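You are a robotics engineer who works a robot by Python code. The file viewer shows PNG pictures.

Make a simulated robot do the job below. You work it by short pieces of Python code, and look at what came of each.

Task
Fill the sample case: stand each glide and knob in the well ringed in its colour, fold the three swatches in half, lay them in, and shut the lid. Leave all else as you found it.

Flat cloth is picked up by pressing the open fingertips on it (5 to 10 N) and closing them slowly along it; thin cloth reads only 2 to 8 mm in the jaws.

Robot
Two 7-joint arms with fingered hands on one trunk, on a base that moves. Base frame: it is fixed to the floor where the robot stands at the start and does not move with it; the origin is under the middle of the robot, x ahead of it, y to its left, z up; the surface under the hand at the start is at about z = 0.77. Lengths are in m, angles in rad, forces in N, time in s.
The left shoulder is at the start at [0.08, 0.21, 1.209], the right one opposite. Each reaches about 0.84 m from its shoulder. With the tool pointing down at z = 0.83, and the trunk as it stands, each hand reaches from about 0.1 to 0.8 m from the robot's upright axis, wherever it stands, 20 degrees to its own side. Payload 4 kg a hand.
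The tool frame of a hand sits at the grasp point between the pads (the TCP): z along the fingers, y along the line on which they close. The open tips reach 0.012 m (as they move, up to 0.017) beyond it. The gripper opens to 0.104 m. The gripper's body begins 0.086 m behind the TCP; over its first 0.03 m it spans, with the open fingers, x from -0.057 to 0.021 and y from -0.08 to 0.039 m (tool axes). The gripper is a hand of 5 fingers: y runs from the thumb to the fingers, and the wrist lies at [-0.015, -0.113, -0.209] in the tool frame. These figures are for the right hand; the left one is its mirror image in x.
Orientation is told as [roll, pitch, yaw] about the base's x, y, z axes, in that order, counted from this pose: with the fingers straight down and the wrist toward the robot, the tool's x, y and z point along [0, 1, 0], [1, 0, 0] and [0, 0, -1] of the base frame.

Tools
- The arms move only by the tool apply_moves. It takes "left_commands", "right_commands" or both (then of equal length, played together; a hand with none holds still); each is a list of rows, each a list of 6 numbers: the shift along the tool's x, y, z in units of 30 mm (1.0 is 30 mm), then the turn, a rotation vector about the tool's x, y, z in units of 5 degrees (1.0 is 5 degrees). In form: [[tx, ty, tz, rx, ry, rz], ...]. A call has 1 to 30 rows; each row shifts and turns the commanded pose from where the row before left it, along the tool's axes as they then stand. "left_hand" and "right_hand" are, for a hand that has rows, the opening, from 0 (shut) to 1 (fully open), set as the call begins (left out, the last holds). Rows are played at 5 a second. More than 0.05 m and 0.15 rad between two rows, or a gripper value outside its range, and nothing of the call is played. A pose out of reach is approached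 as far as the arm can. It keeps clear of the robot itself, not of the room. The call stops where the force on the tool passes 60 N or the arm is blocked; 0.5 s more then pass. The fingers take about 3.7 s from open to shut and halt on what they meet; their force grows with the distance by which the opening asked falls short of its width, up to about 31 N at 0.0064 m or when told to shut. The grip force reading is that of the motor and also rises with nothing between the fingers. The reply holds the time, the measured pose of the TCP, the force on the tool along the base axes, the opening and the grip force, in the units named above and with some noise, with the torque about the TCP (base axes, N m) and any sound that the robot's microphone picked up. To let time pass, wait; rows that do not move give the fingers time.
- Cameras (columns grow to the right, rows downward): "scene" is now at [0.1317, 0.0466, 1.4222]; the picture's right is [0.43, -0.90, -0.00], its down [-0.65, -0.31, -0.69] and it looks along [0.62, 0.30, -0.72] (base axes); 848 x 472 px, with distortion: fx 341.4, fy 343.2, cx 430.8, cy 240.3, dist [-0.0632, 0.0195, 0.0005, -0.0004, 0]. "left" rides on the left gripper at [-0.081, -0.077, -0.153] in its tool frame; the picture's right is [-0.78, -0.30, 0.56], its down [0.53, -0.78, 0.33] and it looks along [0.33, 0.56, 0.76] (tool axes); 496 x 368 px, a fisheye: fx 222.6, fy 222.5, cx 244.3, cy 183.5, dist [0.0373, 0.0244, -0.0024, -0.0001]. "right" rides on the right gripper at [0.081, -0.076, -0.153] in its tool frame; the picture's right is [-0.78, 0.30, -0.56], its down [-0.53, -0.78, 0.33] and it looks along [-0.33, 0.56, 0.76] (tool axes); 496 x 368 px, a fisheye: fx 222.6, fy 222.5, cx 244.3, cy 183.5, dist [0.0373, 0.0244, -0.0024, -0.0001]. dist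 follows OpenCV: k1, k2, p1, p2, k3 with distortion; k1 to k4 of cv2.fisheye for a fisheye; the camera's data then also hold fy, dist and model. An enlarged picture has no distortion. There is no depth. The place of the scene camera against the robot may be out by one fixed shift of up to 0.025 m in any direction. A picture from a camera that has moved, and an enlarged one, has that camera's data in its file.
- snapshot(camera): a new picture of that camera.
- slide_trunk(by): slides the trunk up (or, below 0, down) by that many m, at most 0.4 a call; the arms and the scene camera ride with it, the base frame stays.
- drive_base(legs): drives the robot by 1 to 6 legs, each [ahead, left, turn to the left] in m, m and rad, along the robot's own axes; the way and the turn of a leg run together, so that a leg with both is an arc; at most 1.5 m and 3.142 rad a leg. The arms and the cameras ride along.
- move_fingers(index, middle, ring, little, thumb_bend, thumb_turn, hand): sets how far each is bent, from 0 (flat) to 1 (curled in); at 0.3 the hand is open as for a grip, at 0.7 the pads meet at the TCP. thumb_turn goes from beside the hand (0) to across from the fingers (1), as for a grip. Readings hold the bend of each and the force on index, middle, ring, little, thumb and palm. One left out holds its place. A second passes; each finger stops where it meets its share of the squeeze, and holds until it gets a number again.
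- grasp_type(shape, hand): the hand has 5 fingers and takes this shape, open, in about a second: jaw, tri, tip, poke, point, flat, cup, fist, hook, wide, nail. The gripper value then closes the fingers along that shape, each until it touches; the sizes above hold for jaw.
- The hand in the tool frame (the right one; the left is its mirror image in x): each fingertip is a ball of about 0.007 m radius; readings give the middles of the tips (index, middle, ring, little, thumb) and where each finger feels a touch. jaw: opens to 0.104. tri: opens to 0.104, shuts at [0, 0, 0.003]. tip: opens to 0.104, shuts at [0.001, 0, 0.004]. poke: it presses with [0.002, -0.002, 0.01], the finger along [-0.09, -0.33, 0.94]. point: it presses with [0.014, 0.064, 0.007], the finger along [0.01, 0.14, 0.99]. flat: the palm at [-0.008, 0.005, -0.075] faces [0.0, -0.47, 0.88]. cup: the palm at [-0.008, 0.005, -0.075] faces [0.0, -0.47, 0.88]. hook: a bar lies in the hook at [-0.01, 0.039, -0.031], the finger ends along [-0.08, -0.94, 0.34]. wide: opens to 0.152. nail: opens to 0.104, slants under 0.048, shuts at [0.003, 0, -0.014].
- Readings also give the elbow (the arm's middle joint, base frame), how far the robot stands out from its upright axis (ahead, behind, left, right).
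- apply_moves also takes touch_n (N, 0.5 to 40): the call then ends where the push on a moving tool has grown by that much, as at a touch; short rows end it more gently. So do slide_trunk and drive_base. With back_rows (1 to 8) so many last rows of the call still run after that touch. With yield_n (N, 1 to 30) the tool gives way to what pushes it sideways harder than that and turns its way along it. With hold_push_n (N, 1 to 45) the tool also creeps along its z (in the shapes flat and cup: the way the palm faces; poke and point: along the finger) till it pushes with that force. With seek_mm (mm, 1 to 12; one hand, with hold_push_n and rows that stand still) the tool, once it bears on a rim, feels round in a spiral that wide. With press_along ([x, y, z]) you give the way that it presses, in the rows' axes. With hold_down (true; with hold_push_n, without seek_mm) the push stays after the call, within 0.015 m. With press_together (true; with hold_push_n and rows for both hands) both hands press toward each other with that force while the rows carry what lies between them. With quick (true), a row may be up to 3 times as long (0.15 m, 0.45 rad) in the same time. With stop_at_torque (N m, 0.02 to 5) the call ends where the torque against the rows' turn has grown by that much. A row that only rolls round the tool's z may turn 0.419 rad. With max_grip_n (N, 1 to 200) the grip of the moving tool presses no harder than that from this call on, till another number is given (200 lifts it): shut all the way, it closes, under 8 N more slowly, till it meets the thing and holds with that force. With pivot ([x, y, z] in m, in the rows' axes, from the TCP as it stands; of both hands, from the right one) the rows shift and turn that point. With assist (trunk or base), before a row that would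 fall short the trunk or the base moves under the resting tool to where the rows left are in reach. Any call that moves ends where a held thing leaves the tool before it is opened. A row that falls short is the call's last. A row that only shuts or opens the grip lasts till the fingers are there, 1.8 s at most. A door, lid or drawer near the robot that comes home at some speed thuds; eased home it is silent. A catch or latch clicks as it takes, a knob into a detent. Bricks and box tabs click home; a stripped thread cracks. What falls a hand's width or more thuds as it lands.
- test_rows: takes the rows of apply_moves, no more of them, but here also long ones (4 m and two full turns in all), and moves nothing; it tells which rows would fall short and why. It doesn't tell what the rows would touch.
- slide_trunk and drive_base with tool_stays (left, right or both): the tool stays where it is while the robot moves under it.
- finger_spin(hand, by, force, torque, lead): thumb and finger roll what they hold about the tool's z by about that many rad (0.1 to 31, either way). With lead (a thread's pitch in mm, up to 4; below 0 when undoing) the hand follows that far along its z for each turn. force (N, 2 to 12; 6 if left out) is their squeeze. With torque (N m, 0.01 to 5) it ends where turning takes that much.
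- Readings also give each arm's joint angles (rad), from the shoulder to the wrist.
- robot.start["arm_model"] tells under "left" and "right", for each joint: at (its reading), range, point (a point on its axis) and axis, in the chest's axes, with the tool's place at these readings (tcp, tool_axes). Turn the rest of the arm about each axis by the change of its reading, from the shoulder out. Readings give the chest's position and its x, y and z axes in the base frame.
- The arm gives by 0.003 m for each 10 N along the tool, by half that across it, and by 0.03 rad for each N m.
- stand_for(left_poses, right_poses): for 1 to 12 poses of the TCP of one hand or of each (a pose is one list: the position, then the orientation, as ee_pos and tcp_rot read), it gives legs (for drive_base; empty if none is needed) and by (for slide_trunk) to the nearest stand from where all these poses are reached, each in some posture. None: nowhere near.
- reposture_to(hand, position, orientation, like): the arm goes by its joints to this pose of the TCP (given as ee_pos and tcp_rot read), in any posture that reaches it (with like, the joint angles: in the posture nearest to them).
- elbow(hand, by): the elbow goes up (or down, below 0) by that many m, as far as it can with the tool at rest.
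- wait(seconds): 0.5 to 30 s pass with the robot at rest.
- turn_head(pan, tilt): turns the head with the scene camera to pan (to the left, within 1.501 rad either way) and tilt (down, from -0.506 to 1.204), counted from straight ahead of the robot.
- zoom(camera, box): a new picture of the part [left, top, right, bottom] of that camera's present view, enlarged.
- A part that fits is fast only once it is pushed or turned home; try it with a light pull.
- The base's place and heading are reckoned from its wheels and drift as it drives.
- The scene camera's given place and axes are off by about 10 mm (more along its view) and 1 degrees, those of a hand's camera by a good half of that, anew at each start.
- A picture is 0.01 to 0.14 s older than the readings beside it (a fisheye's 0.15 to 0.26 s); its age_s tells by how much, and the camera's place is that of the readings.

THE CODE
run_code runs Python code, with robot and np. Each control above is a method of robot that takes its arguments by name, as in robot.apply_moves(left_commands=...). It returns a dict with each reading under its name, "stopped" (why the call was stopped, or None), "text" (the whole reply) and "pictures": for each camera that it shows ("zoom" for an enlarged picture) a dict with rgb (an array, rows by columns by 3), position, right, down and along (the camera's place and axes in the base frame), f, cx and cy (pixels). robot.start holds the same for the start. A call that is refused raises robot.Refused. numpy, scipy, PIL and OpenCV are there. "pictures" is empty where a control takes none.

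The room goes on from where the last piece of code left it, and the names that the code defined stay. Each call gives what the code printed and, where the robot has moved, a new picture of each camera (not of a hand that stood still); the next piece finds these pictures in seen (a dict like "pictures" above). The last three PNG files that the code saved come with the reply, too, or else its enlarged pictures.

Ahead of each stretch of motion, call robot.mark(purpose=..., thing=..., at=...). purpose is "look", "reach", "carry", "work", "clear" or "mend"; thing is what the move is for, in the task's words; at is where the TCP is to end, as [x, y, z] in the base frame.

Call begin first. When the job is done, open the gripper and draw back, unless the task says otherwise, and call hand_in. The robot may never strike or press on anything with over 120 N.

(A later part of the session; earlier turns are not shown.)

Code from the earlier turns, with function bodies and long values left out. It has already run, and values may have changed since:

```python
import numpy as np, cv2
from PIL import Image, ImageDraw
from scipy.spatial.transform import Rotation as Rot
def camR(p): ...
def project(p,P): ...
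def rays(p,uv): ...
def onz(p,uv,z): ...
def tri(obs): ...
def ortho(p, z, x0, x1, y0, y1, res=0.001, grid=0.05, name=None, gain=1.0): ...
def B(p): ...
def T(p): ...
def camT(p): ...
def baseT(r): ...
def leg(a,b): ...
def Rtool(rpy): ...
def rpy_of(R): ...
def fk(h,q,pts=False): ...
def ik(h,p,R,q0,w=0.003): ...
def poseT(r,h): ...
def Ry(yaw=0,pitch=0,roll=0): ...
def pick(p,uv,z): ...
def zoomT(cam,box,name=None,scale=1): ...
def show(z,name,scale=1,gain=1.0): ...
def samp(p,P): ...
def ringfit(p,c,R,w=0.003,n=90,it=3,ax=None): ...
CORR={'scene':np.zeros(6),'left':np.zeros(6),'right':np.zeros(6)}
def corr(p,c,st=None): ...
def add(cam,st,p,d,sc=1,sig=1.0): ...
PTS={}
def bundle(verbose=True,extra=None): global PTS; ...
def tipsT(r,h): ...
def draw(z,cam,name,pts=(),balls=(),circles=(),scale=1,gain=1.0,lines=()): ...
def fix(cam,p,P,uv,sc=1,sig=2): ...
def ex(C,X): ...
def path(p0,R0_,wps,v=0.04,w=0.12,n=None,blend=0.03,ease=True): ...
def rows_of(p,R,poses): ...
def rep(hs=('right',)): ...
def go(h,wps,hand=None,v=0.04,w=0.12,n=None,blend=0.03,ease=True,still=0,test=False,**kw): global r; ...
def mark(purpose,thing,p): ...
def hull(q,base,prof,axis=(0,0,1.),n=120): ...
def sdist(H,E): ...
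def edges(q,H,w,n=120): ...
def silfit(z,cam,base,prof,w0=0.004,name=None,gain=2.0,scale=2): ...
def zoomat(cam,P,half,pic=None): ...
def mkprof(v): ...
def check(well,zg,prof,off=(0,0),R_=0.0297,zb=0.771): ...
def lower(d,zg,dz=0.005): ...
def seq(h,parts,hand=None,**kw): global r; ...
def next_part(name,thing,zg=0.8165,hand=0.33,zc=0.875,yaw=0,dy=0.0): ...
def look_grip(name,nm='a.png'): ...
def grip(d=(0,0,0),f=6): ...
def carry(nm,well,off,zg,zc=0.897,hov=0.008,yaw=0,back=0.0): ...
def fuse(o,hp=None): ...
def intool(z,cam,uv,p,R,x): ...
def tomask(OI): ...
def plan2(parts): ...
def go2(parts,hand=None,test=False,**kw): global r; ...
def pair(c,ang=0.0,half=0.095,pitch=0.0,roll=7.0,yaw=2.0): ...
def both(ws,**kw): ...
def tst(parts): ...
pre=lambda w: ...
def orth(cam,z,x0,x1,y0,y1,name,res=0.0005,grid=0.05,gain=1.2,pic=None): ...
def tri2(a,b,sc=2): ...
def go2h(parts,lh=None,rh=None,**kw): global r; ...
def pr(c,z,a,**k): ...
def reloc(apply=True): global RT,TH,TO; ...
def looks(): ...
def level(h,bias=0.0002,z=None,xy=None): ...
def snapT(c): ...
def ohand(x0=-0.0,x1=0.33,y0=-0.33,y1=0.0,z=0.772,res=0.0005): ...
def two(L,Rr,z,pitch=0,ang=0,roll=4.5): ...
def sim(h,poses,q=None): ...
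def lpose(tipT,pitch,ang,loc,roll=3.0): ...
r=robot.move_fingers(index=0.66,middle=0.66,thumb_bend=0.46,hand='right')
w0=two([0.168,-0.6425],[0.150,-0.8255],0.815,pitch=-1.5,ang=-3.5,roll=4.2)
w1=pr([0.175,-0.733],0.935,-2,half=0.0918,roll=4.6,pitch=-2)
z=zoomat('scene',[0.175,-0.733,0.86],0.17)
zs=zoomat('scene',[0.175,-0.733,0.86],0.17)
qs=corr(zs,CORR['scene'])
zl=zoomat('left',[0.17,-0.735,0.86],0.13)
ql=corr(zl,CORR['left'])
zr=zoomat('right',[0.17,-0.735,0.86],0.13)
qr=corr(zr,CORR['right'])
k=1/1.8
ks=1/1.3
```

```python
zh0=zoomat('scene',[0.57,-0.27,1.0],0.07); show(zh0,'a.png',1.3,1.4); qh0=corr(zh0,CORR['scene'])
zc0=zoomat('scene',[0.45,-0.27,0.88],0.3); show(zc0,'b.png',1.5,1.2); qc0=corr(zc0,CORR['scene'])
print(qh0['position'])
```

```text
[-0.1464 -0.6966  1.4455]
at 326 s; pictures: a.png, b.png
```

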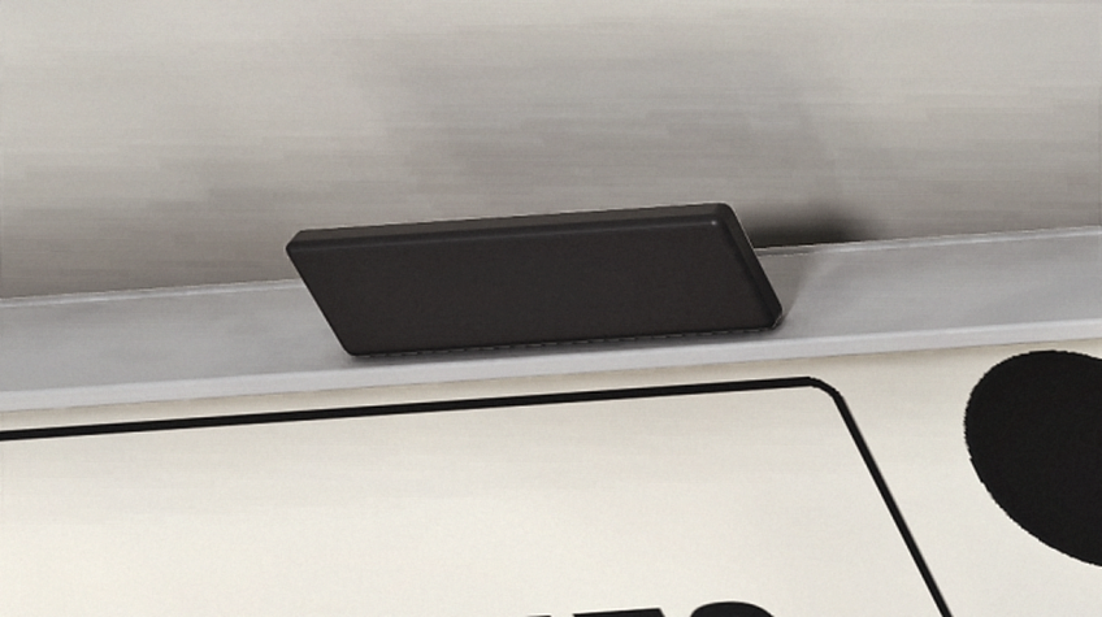

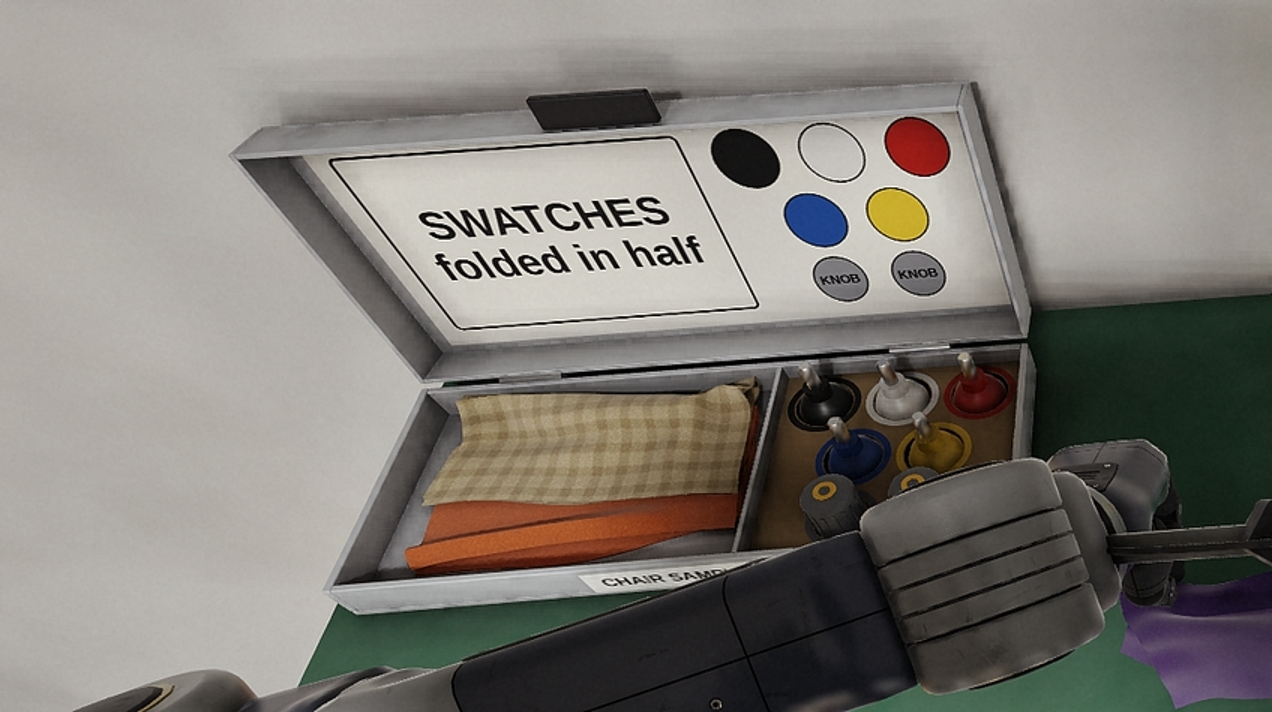

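```python
lg=leg(baseT(r),[-0.232,-0.275,0.0]); print(lg)
mark('carry','purple swatch',poseT(r,'right')[0]+[0.028,0.412,0])
r=robot.drive_base(legs=[lg] if not isinstance(lg[0],(list,tuple)) else lg); rep(('left','right')); print(baseT(r))
z=reloc(); 
zc=zoomat('scene',[0.35,-0.25,0.85],0.3); show(zc,'a.png',1.5,1.2)
```

```text
[0.028504831106631413, 0.4117126837245855, -0.0019519127395837277]
t 329.1 stopped None []
left [ 0.2022 -0.2118  0.9353] [-4.6 -2.  -2.4] F [ 0.5 -0.8 -0.5] w 0.0 g 0.0 [0.0, 0.0, 0.1, 0.0, 0.1, 0.0] q [ 0.64  1.   -1.71  1.99  0.35 -1.43  1.34]
right [ 0.1981 -0.3952  0.9338] [ 4.2 -1.6 -0.5] F [ 0.1 -0.2 -1.6] w 0.0 g 30.9 [0.1, 0.0, 0.0, 0.1, 0.1, 0.0] q [-0.5   0.07  0.32  2.11 -0.08 -1.49  0.19]
[-0.238  -0.2607  0.011 ]
black [ 2.2 -2.3  0. ] 0.0296 0.46
white [-2.1  0.2  0. ] 0.0274 0.43
red [1.7 0.4 0. ] 0.0319 0.33
blue [-0.5 -3.8  0. ] 0.0269 0.5
yellow [-0.4 -0.4  0. ] 0.0276 0.36
at 330 s; pictures: scene, right, left, a.png
```

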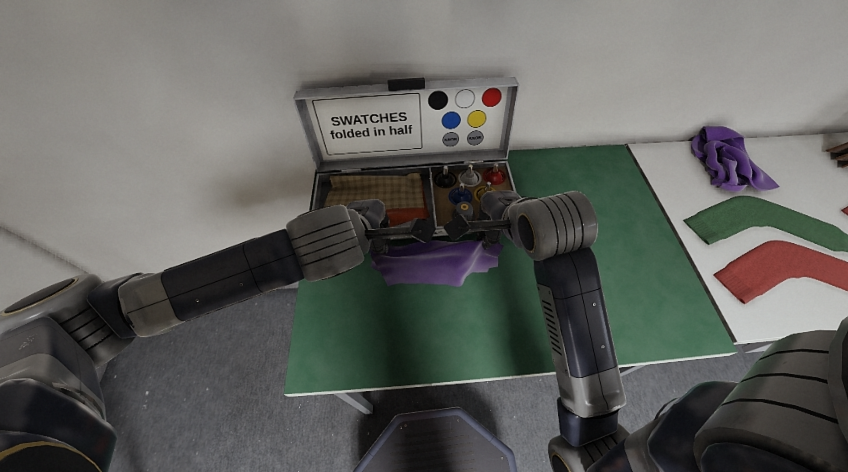

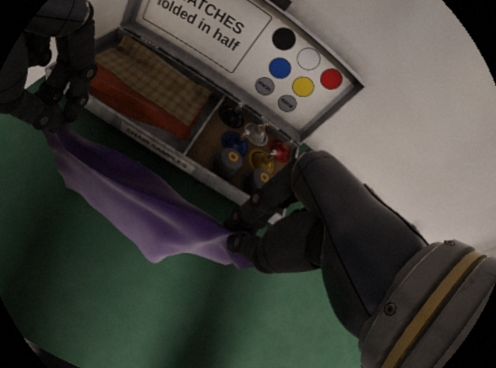

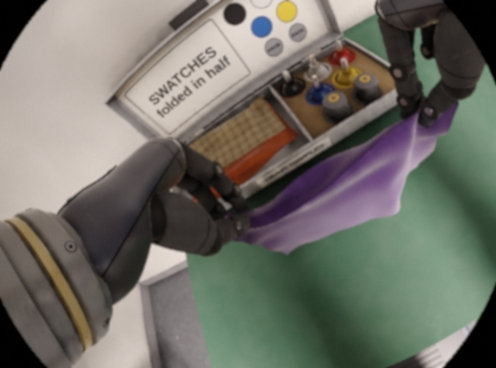

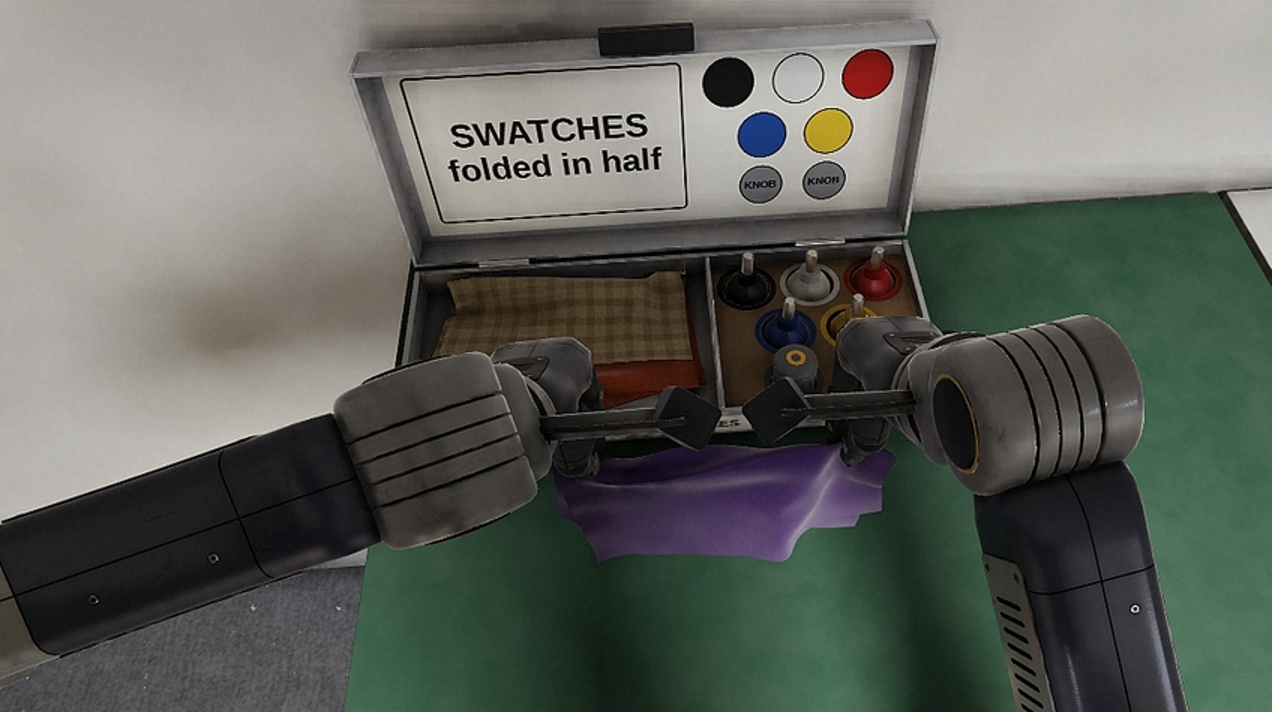

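```python
zh1=zoomat('scene',[0.57,-0.27,1.0],0.07); show(zh1,'a.png',1.3,1.4); qh1=corr(zh1,CORR['scene'])
zc1=zoomat('scene',[0.45,-0.27,0.88],0.3); show(zc1,'b.png',1.5,1.2); qc1=corr(zc1,CORR['scene'])
A=ortho(snapT('scene'),0.802,0.30,0.56,-0.36,0.0,res=0.0005,grid=0.02,gain=1.5); Bm=ortho(snapT('left'),0.802,0.30,0.56,-0.36,0.0,res=0.0005,grid=0.02,gain=1.0)
I=Image.new('RGB',(A.size[0]*2,A.size[1])); I.paste(A,(0,0)); I.paste(Bm,(A.size[0],0)); I.save('c.png')
```

```text
at 330 s; pictures: a.png, b.png, c.png
```

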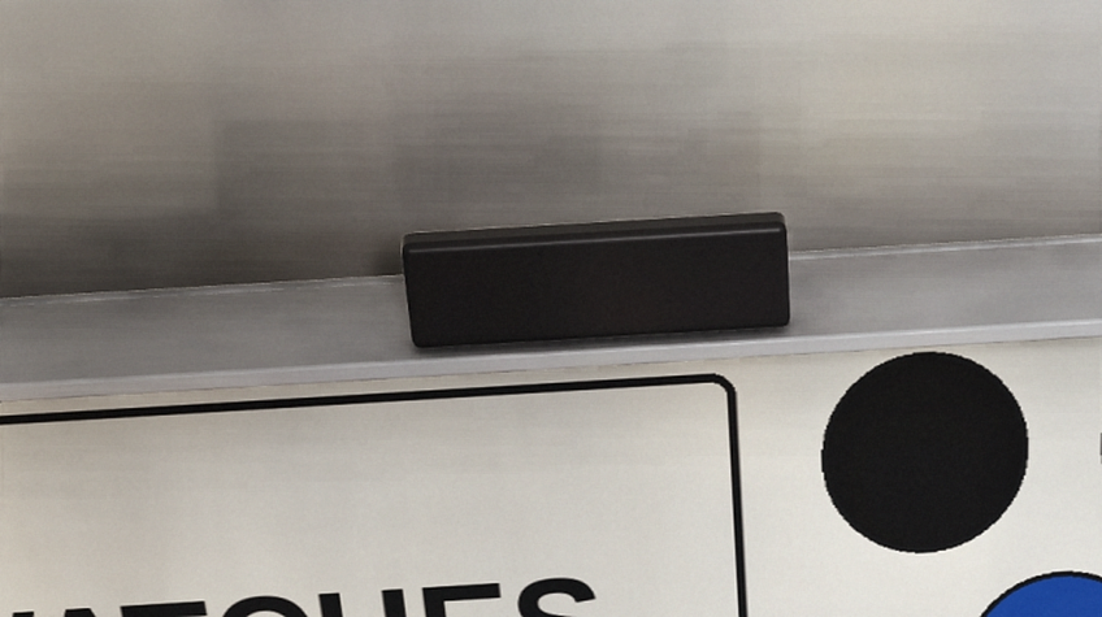

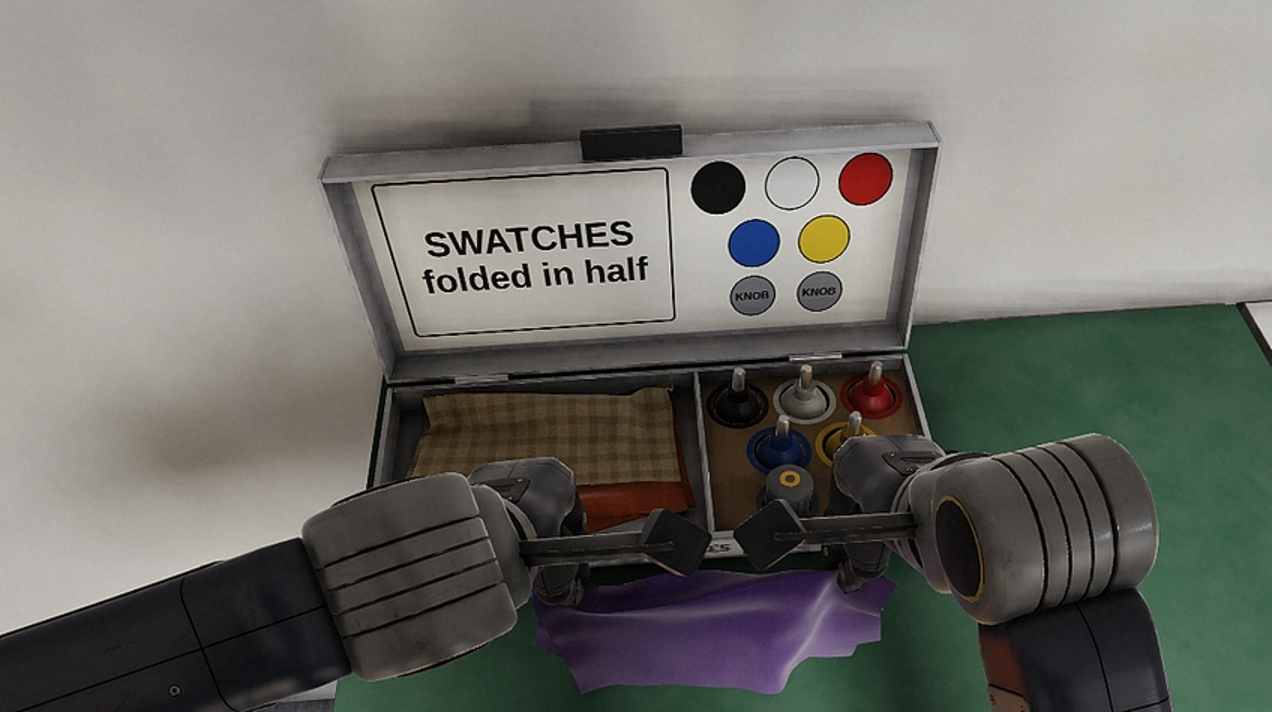

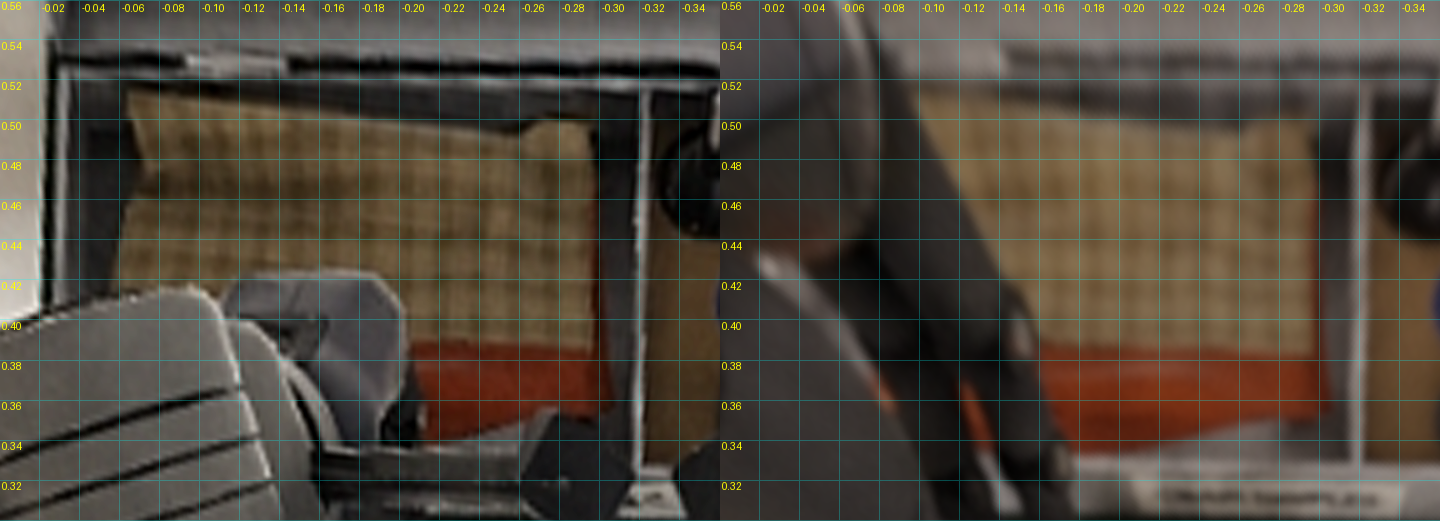

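```python
ks=1/1.3; kc=1/1.5
def t2(a,b,qa=qh0,qb=qh1,k=ks): 
    X,e=tri([(qa,(a[0]*k,a[1]*k)),(qb,(b[0]*k,b[1]*k))]); return X.round(4),round(e[0],4)
print('tab top-left front',t2((287,247),(403,250)))
print('tab top-right front',t2((717,222),(786,226)))
print('tab top-right back',t2((730,203),(782,212)))
print('tab bottom-left',t2((349,356),(415,347)))
print('tab bottom-right',t2((774,329),(789,324)))
for n,a,b in [('rim top-left',(230,155),(319,178)),('rim top-right',(963,107),(940,145)),('back top-left',(262,128),(328,157)),('back top-right',(972,82),(932,121)),('hinge L left end',(499,379),(455,381)),('hinge R right end',(948,347),(841,356)),('hinge R left end',(890,350),(790,358)),('black stem',(806,368),(738,371)),('red stem',(964,357),(877,365))]:
    print(n,t2(a,b,qc0,qc1,kc))
print({k:v.round(4) for k,v in PTS.items() if k.startswith('w_')})
```

```text
tab top-left front (array([ 0.5549, -0.2405,  1.0259]), 0.0)
tab top-right front (array([ 0.5508, -0.3189,  1.0275]), 0.0004)
tab top-right back (array([ 0.5587, -0.3187,  1.026 ]), 0.0002)
tab bottom-left (array([ 0.5512, -0.2406,  1.0063]), 0.0003)
tab bottom-right (array([ 0.5489, -0.3188,  1.0069]), 0.0004)
rim top-left (array([ 0.5512, -0.0347,  1.006 ]), 0.0009)
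rim top-right (array([ 0.5439, -0.526 ,  1.0037]), 0.0005)
back top-left (array([ 0.5893, -0.035 ,  0.9997]), 0.0003)
back top-right (array([ 0.5806, -0.5289,  1.0003]), 0.0005)
hinge L left end (array([ 0.5193, -0.0964,  0.8109]), 0.0003)
hinge R right end (array([ 0.5085, -0.462 ,  0.8139]), 0.0)
hinge R left end (array([ 0.5122, -0.4137,  0.8127]), 0.0001)
black stem (array([ 0.478 , -0.3591,  0.835 ]), 0.0006)
red stem (array([ 0.4694, -0.4848,  0.8388]), 0.0005)
{'w_black': array([ 0.482 , -0.3522,  0.7885]), 'w_blue': array([ 0.4214, -0.3833,  0.7885]), 'w_k1': array([ 0.3615, -0.3824,  0.7885]), 'w_k2': array([ 0.3604, -0.4464,  0.7886]), 'w_red': array([ 0.4799, -0.4803,  0.7886]), 'w_white': array([ 0.4807, -0.4162,  0.7887]), 'w_yellow': array([ 0.4206, -0.4474,  0.7885])}
at 330 s; pictures: none, as the robot has not moved
```

```python
locL=np.array(r['left_fingertips'])[[0,4]].mean(0); ftR=np.array(r['right_fingertips']); locR=(ftR[:2].mean(0)+ftR[4])/2
print(locL,locR)
def pin(X,Y,z,pitch,ang=-1.0,sep=0.180,dxl=0.0,dzl=0.0):
    w=pair([0,0,0],ang,roll=4.6,yaw=1,pitch=pitch); Rz=Rot.from_euler('z',ang,degrees=True).as_matrix()
    pl=np.array([X+dxl,Y,z+dzl])+Rz@[0,sep/2,0]; prr=np.array([X,Y,z])-Rz@[0,sep/2,0]
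    return {'left':(pl-w['left'][1]@locL,w['left'][1]),'right':(prr-w['right'][1]@locR,w['right'][1])}
yb=-0.176
W=[pin(0.265,-0.195,0.962,-4),pin(0.39,yb,0.965,-8),pin(0.499,yb,0.955,-10),pin(0.499,yb,0.933,-10)]
print(np.linalg.norm(W[2]['left'][0]-W[2]['right'][0]))
tst([both(W,n=22,blend=0.03)])
tst([both(W,n=18,blend=0.03),both([pin(0.479,yb,0.908,-10),pin(0.485,yb,0.895,-10),pin(0.44,yb,0.853,-9),pin(0.383,yb,0.803,-5)],n=12)])
```

```text
[-0.0049  0.0027  0.0019] [ 0.0004 -0.0039  0.0042]
0.18587484870414506
['every row is in reach']
['every row is in reach']
at 330 s; pictures: scene
```

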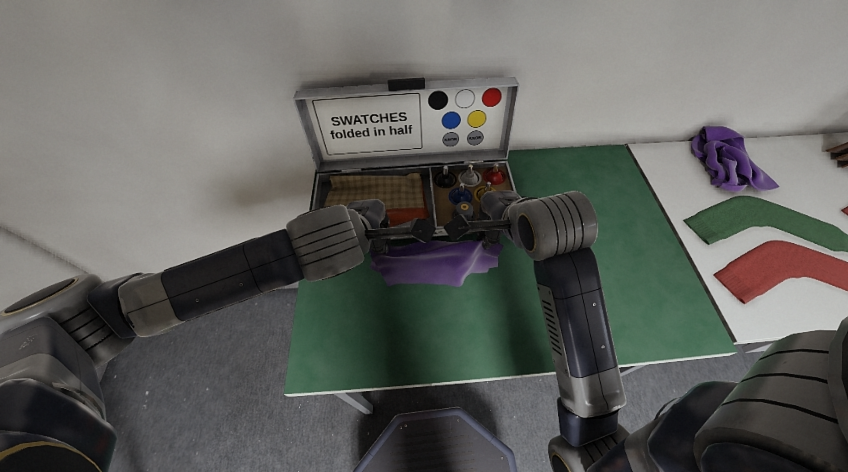

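```python
W=[pin(0.265,-0.195,0.960,-4),pin(0.39,yb,0.963,-8),pin(0.497,yb,0.955,-10),pin(0.498,yb,0.938,-10)]
mark('carry','purple swatch',W[-1]['right'][0])
go2h([both(W,n=22,blend=0.03)])
zs=zoomat('scene',[0.47,-0.176,0.86],0.17); show(zs,'a.png',1.3,1.6); qs=corr(zs,CORR['scene'])
zl=zoomat('left',[0.48,-0.18,0.85],0.14); show(zl,'b.png',1.8,1.2); ql=corr(zl,CORR['left'])
zr=zoomat('right',[0.48,-0.17,0.85],0.14); show(zr,'c.png',1.8,2.2); qr=corr(zr,CORR['right'])
```

```text
t 335.9 stopped None []
left [ 0.4962 -0.0789  0.9397] [-4.5 -9.9 -2. ] F [ 1.  -0.4 -0.2] w 0.0 g 0.1 [0.0, 0.0, 0.1, 0.0, 0.0, 0.0] q [ 0.47  1.24 -1.46  0.91  0.88 -0.69  0.6 ]
right [ 0.4992 -0.2655  0.9438] [  4.6 -10.1   0.2] F [-1.3 -1.1 -1.9] w 0.0 g 31.3 [0.0, 0.0, 0.0, 0.0, 0.1, 0.0] q [-0.39  0.98  0.18  0.74 -0.32 -0.9   0.34]
["left joints allow a turn about the tool's z of: [0.175, -1.396]", "right joints allow a turn about the tool's z of: [0.698, -1.047]"]
at 336 s; pictures: scene, right, left, a.png, b.png, c.png
```

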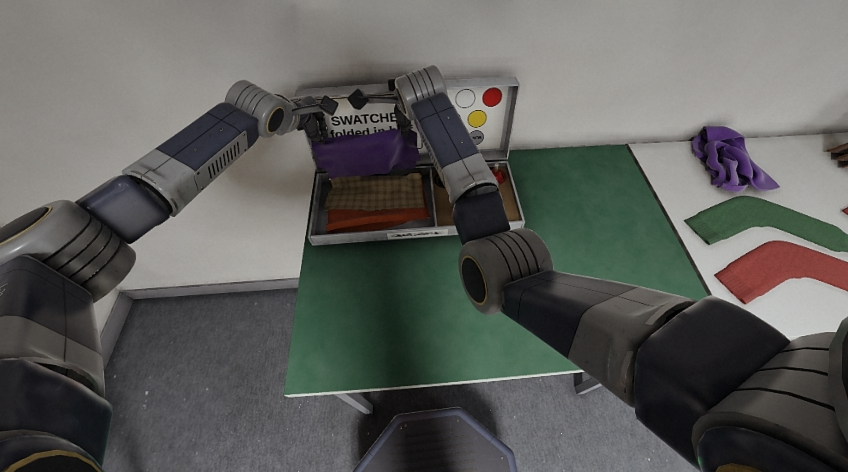

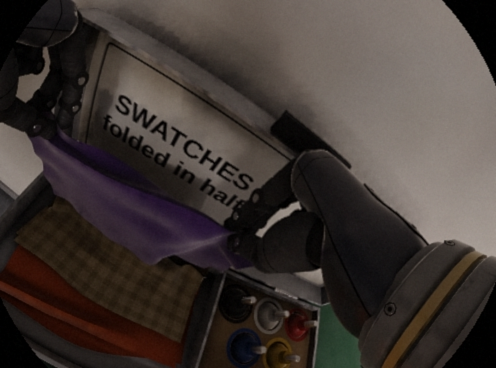

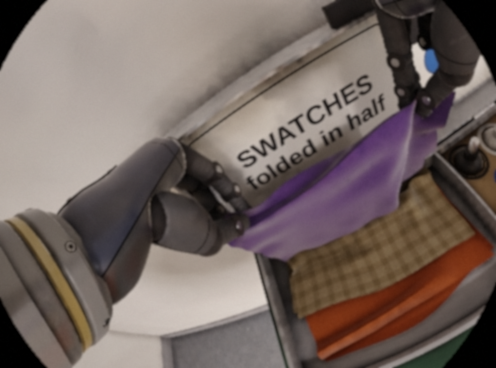

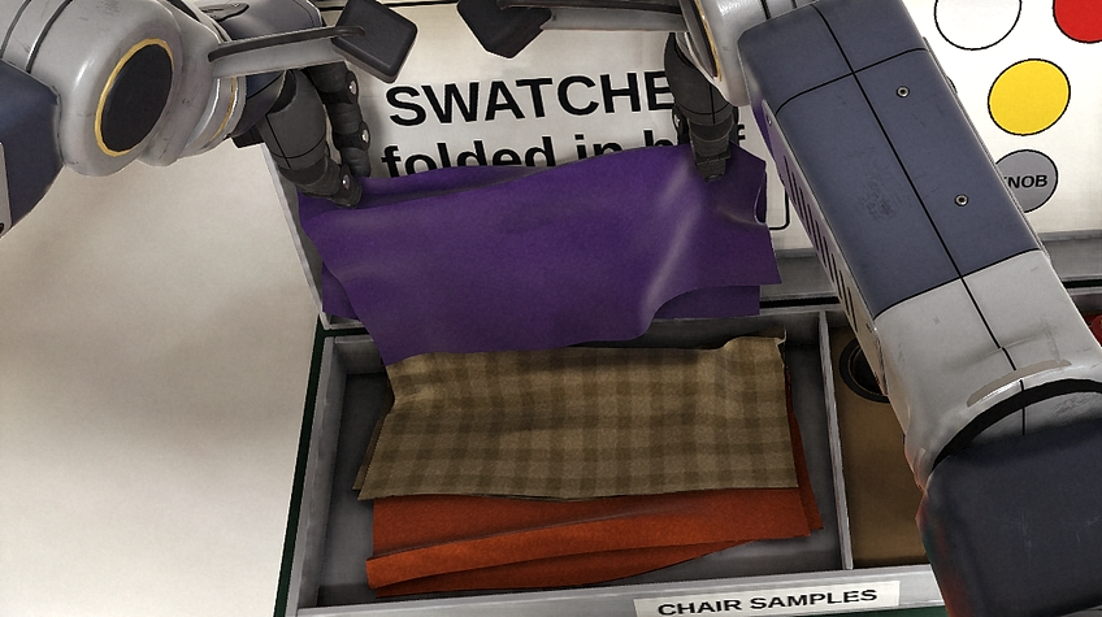

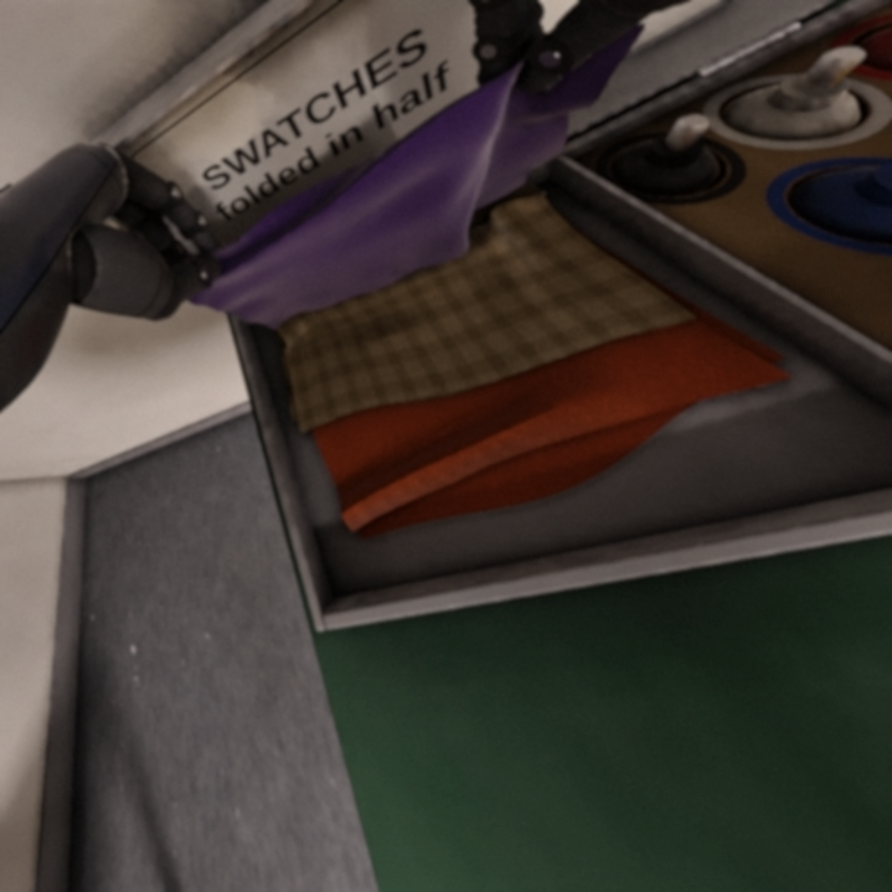

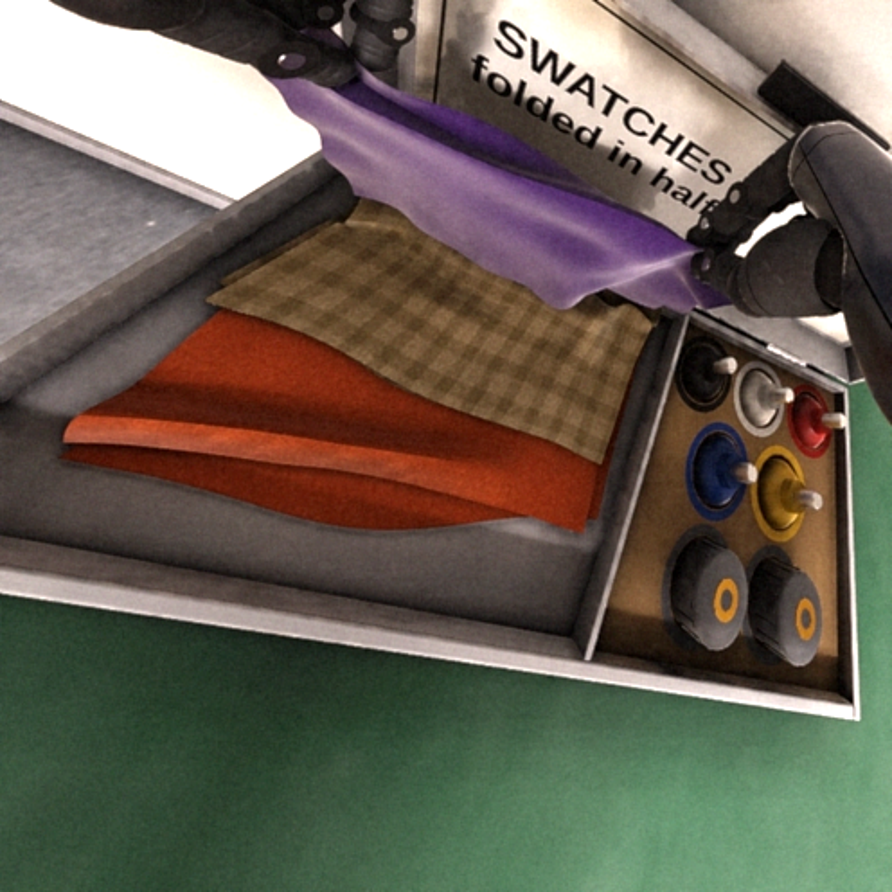

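```python
k=1/1.8; ks=1/1.3
print('near-left',tri([(qs,(385*ks,366*ks)),(ql,(279*k,330*k)),(qr,(356*k,198*k))]))
print('wave',tri([(qs,(645*ks,335*ks)),(ql,(467*k,253*k)),(qr,(563*k,308*k))]))
print('near-right?',tri([(qs,(780*ks,283*ks)),(ql,(566*k,142*k))]))
print('far-right?',tri([(qs,(758*ks,314*ks)),(ql,(527*k,180*k))]))
print('top tip',tri([(qs,(766*ks,160*ks)),(ql,(643*k,27*k))]))
z1=zoomat('scene',[0.495,-0.28,0.87],0.07); show(z1,'a.png',1.3,2.0)
z2=zoomat('left',[0.495,-0.28,0.87],0.07); show(z2,'b.png',1.6,1.8)
z3=zoomat('scene',[0.495,-0.07,0.87],0.07); show(z3,'c.png',1.3,2.0)
```

```text
near-left (array([ 0.4895, -0.0715,  0.8109]), [0.0018919740098368714, 0.001869627770612087, 0.00044083377905133366])
wave (array([ 0.4699, -0.219 ,  0.8386]), [0.0019297183073930893, 0.0013226710037292982, 0.001611308600892346])
near-right? (array([ 0.4959, -0.2999,  0.8493]), [0.0033096667322285228, 0.0033096667322286403])
far-right? (array([ 0.5012, -0.2858,  0.8189]), [0.001434869195639556, 0.0014348691956396625])
top tip (array([ 0.48  , -0.2932,  0.9441]), [0.0007055634215273722, 0.0007055634215273577])
at 336 s; pictures: a.png, b.png, c.png
```

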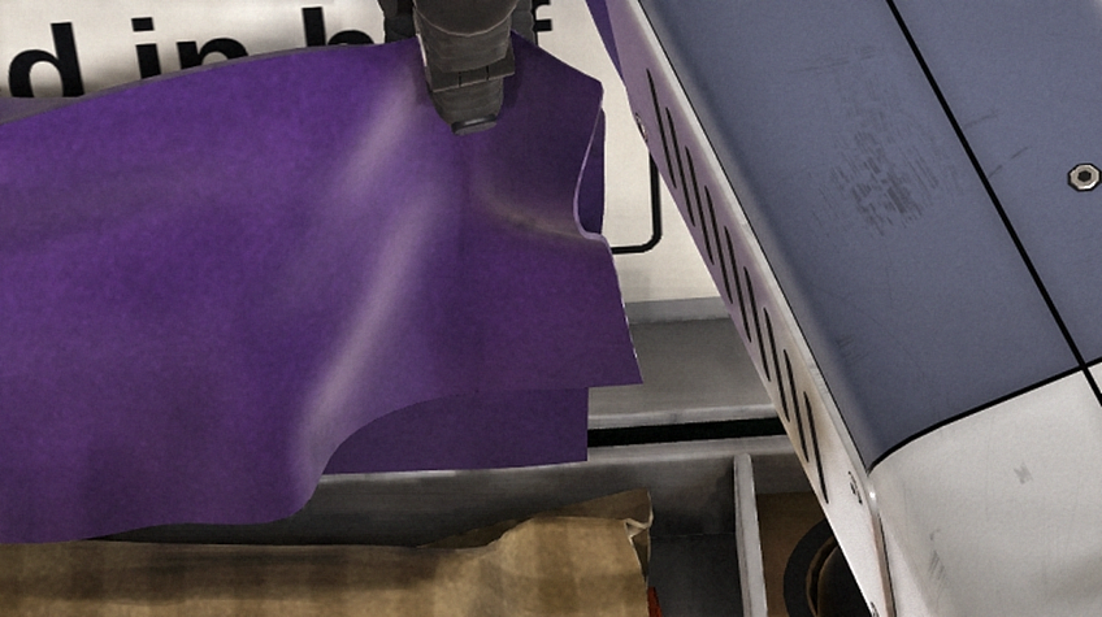

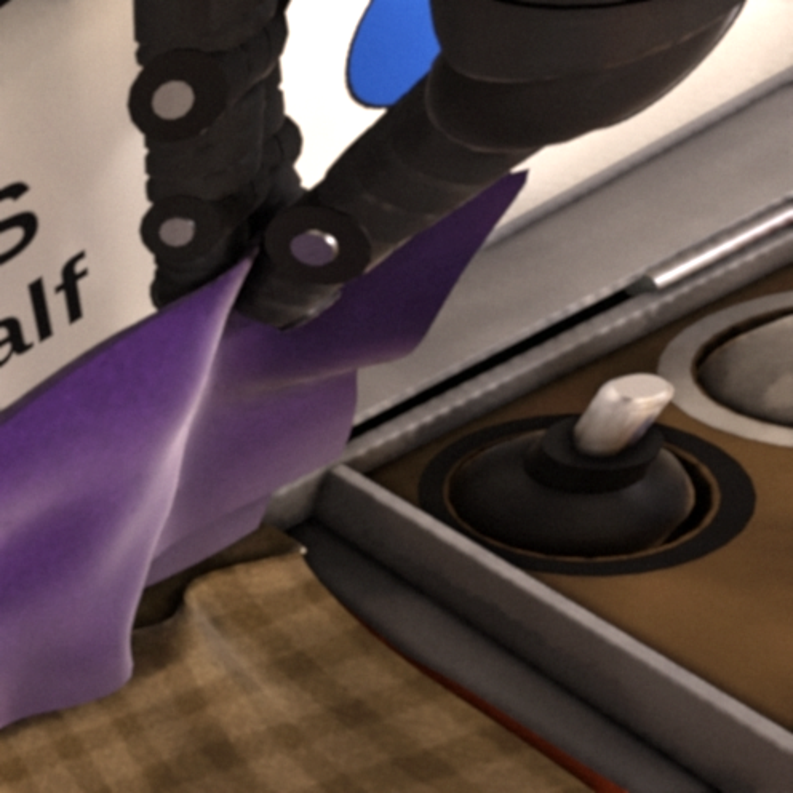

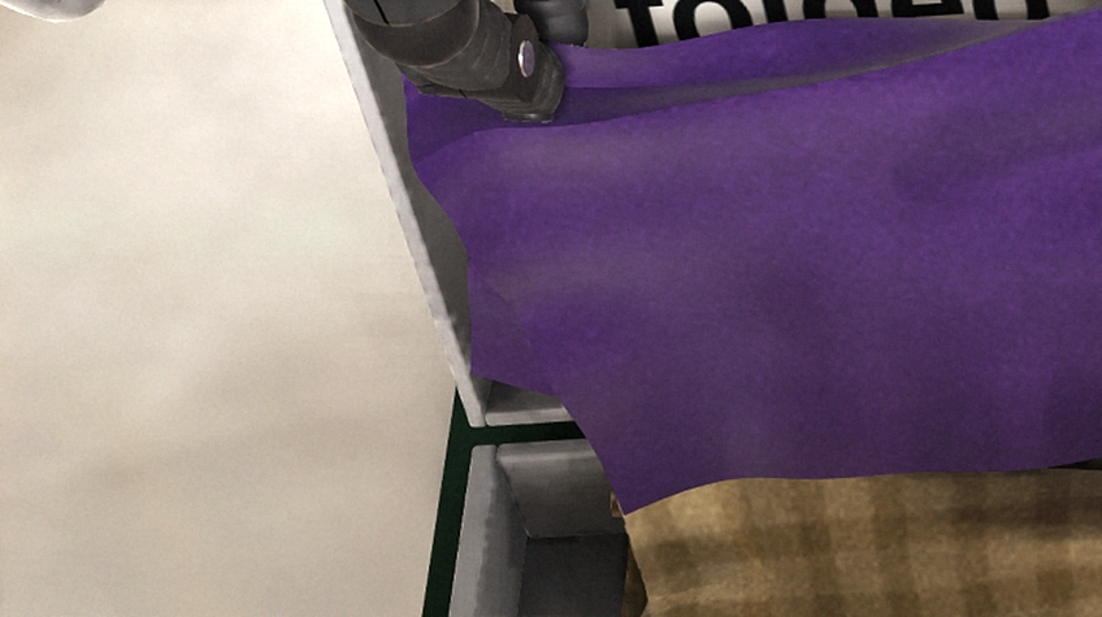

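```python
def pin2(L,Rr,pitch,Y=None,sep=0.180):
    Y=yb if Y is None else Y
    dx=L[0]-Rr[0]; dz=L[1]-Rr[1]; dy=np.sqrt(sep**2-dx**2-dz**2); ang=-np.degrees(np.arctan2(dx,dy))
    w=pair([0,0,0],0.6*ang,roll=4.6,yaw=1,pitch=pitch)
    pl=np.array([L[0],Y+dy/2,L[1]]); prr=np.array([Rr[0],Y-dy/2,Rr[1]])
    return {'left':(pl-w['left'][1]@locL,w['left'][1]),'right':(prr-w['right'][1]@locR,w['right'][1])}
P1=pin2((0.492,0.922),(0.496,0.924),-10,yb+0.003); P2=pin2((0.479,0.906),(0.490,0.909),-10,yb+0.003); P3=pin2((0.492,0.893),(0.479,0.897),-10,yb-0.001)
mark('work','purple swatch',P3['right'][0])
go2h([both([P1,P2],n=5,blend=0.005,ease=False),both([P3],n=4,ease=False)])
zs=zoomat('scene',[0.47,-0.176,0.83],0.15); show(zs,'a.png',1.3,1.8); qs=corr(zs,CORR['scene'])
zl=zoomat('left',[0.48,-0.18,0.82],0.14); show(zl,'b.png',1.8,1.2); ql=corr(zl,CORR['left'])
zr=zoomat('right',[0.48,-0.17,0.82],0.14); show(zr,'c.png',1.8,2.2); qr=corr(zr,CORR['right'])
```

```text
t 338.4 stopped None []
left [ 0.49   -0.0826  0.8938] [ -4.6 -10.   -3.2] F [0.6 0.4 0.3] w 0.0 g 0.2 [0.0, 0.1, 0.0, 0.0, 0.0, 0.0] q [ 0.46  1.17 -1.51  0.86  0.86 -0.58  0.6 ]
right [ 0.4823 -0.2678  0.9017] [ 4.2 -9.9 -1.5] F [-0.6  0.3 -2.4] w 0.0 g 30.6 [0.0, 0.0, 0.0, 0.0, 0.0, 0.0] q [-0.41  0.88  0.18  0.77 -0.38 -0.84  0.42]
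["left joints allow a turn about the tool's z of: [0.0, -1.222]", "right joints allow a turn about the tool's z of: [0.698, -1.222]"]
at 339 s; pictures: scene, right, left, a.png, b.png, c.png
```

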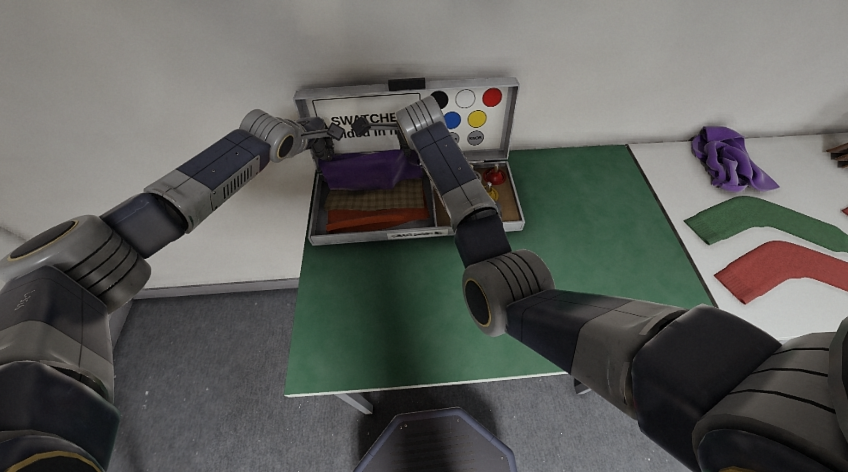

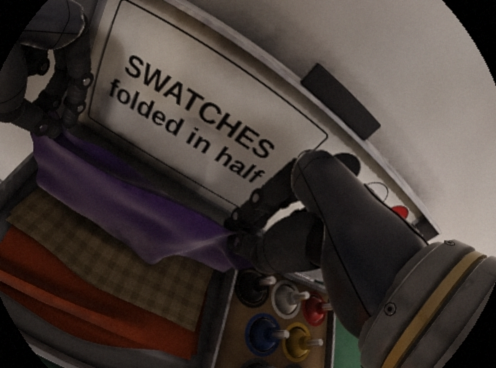

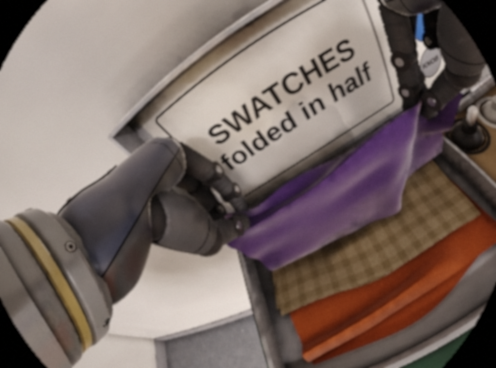

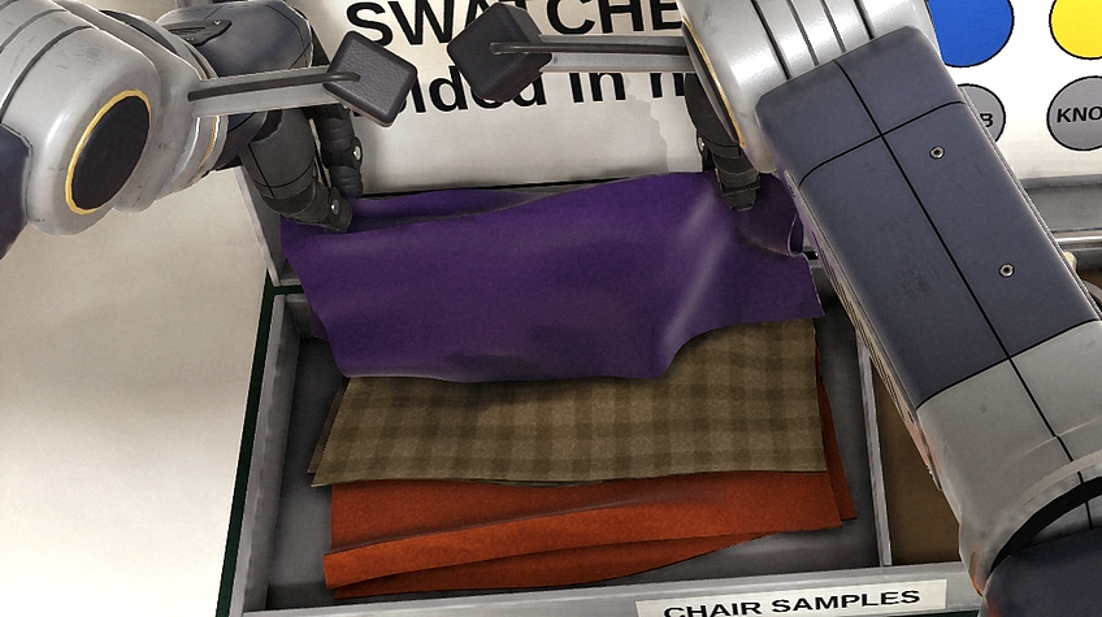

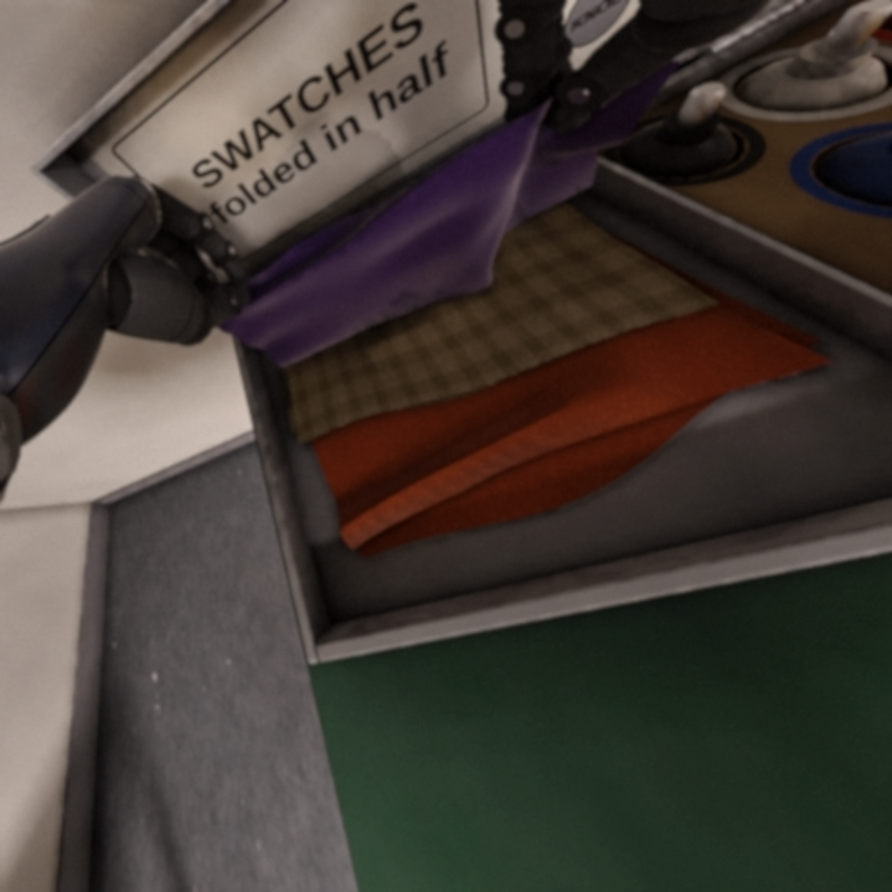

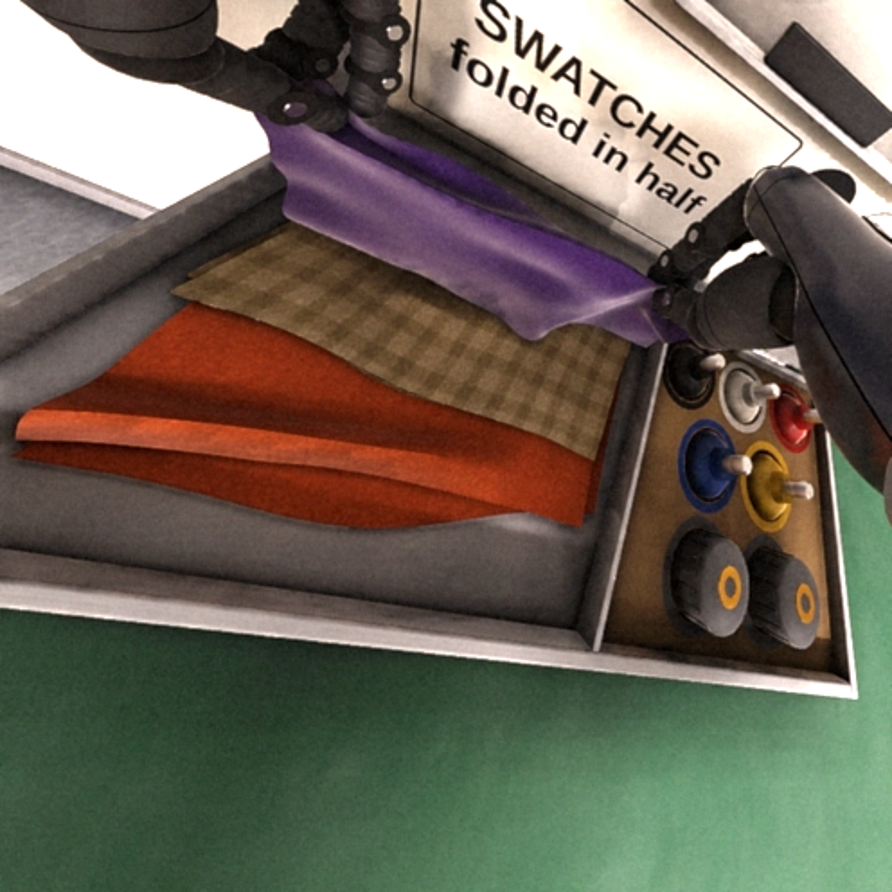

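```python
P4=pin2((0.462,0.871),(0.448,0.875),-9,yb-0.001); P5=pin2((0.438,0.849),(0.422,0.851),-8,yb)
mark('work','purple swatch',P5['right'][0])
go2h([both([P4,P5],n=7,blend=0.01,ease=False)])
zs=zoomat('scene',[0.45,-0.176,0.81],0.15); show(zs,'a.png',1.3,1.8); qs=corr(zs,CORR['scene'])
zl=zoomat('left',[0.45,-0.18,0.81],0.14); show(zl,'b.png',1.8,1.2); ql=corr(zl,CORR['left'])
zr=zoomat('right',[0.45,-0.17,0.81],0.14); show(zr,'c.png',1.8,2.2); qr=corr(zr,CORR['right'])
```

```text
t 340.5 stopped None []
left [ 0.4352 -0.0809  0.8494] [-4.2 -8.  -4.4] F [0.5 0.  0.8] w 0.0 g 0.1 [0.0, 0.0, 0.0, 0.0, 0.0, 0.0] q [ 0.59  1.06 -1.58  1.04  0.69 -0.6   0.71]
right [ 0.4247 -0.2663  0.8557] [ 4.4 -8.1 -1.9] F [-0.8 -0.1 -1.1] w 0.0 g 31.3 [0.1, 0.1, 0.0, 0.0, 0.0, 0.1] q [-0.47  0.67  0.18  0.97 -0.37 -0.88  0.47]
["left joints allow a turn about the tool's z of: [0.175, -1.571]", "right joints allow a turn about the tool's z of: [1.047, -1.571]"]
at 340 s; pictures: scene, right, left, a.png, b.png, c.png
```

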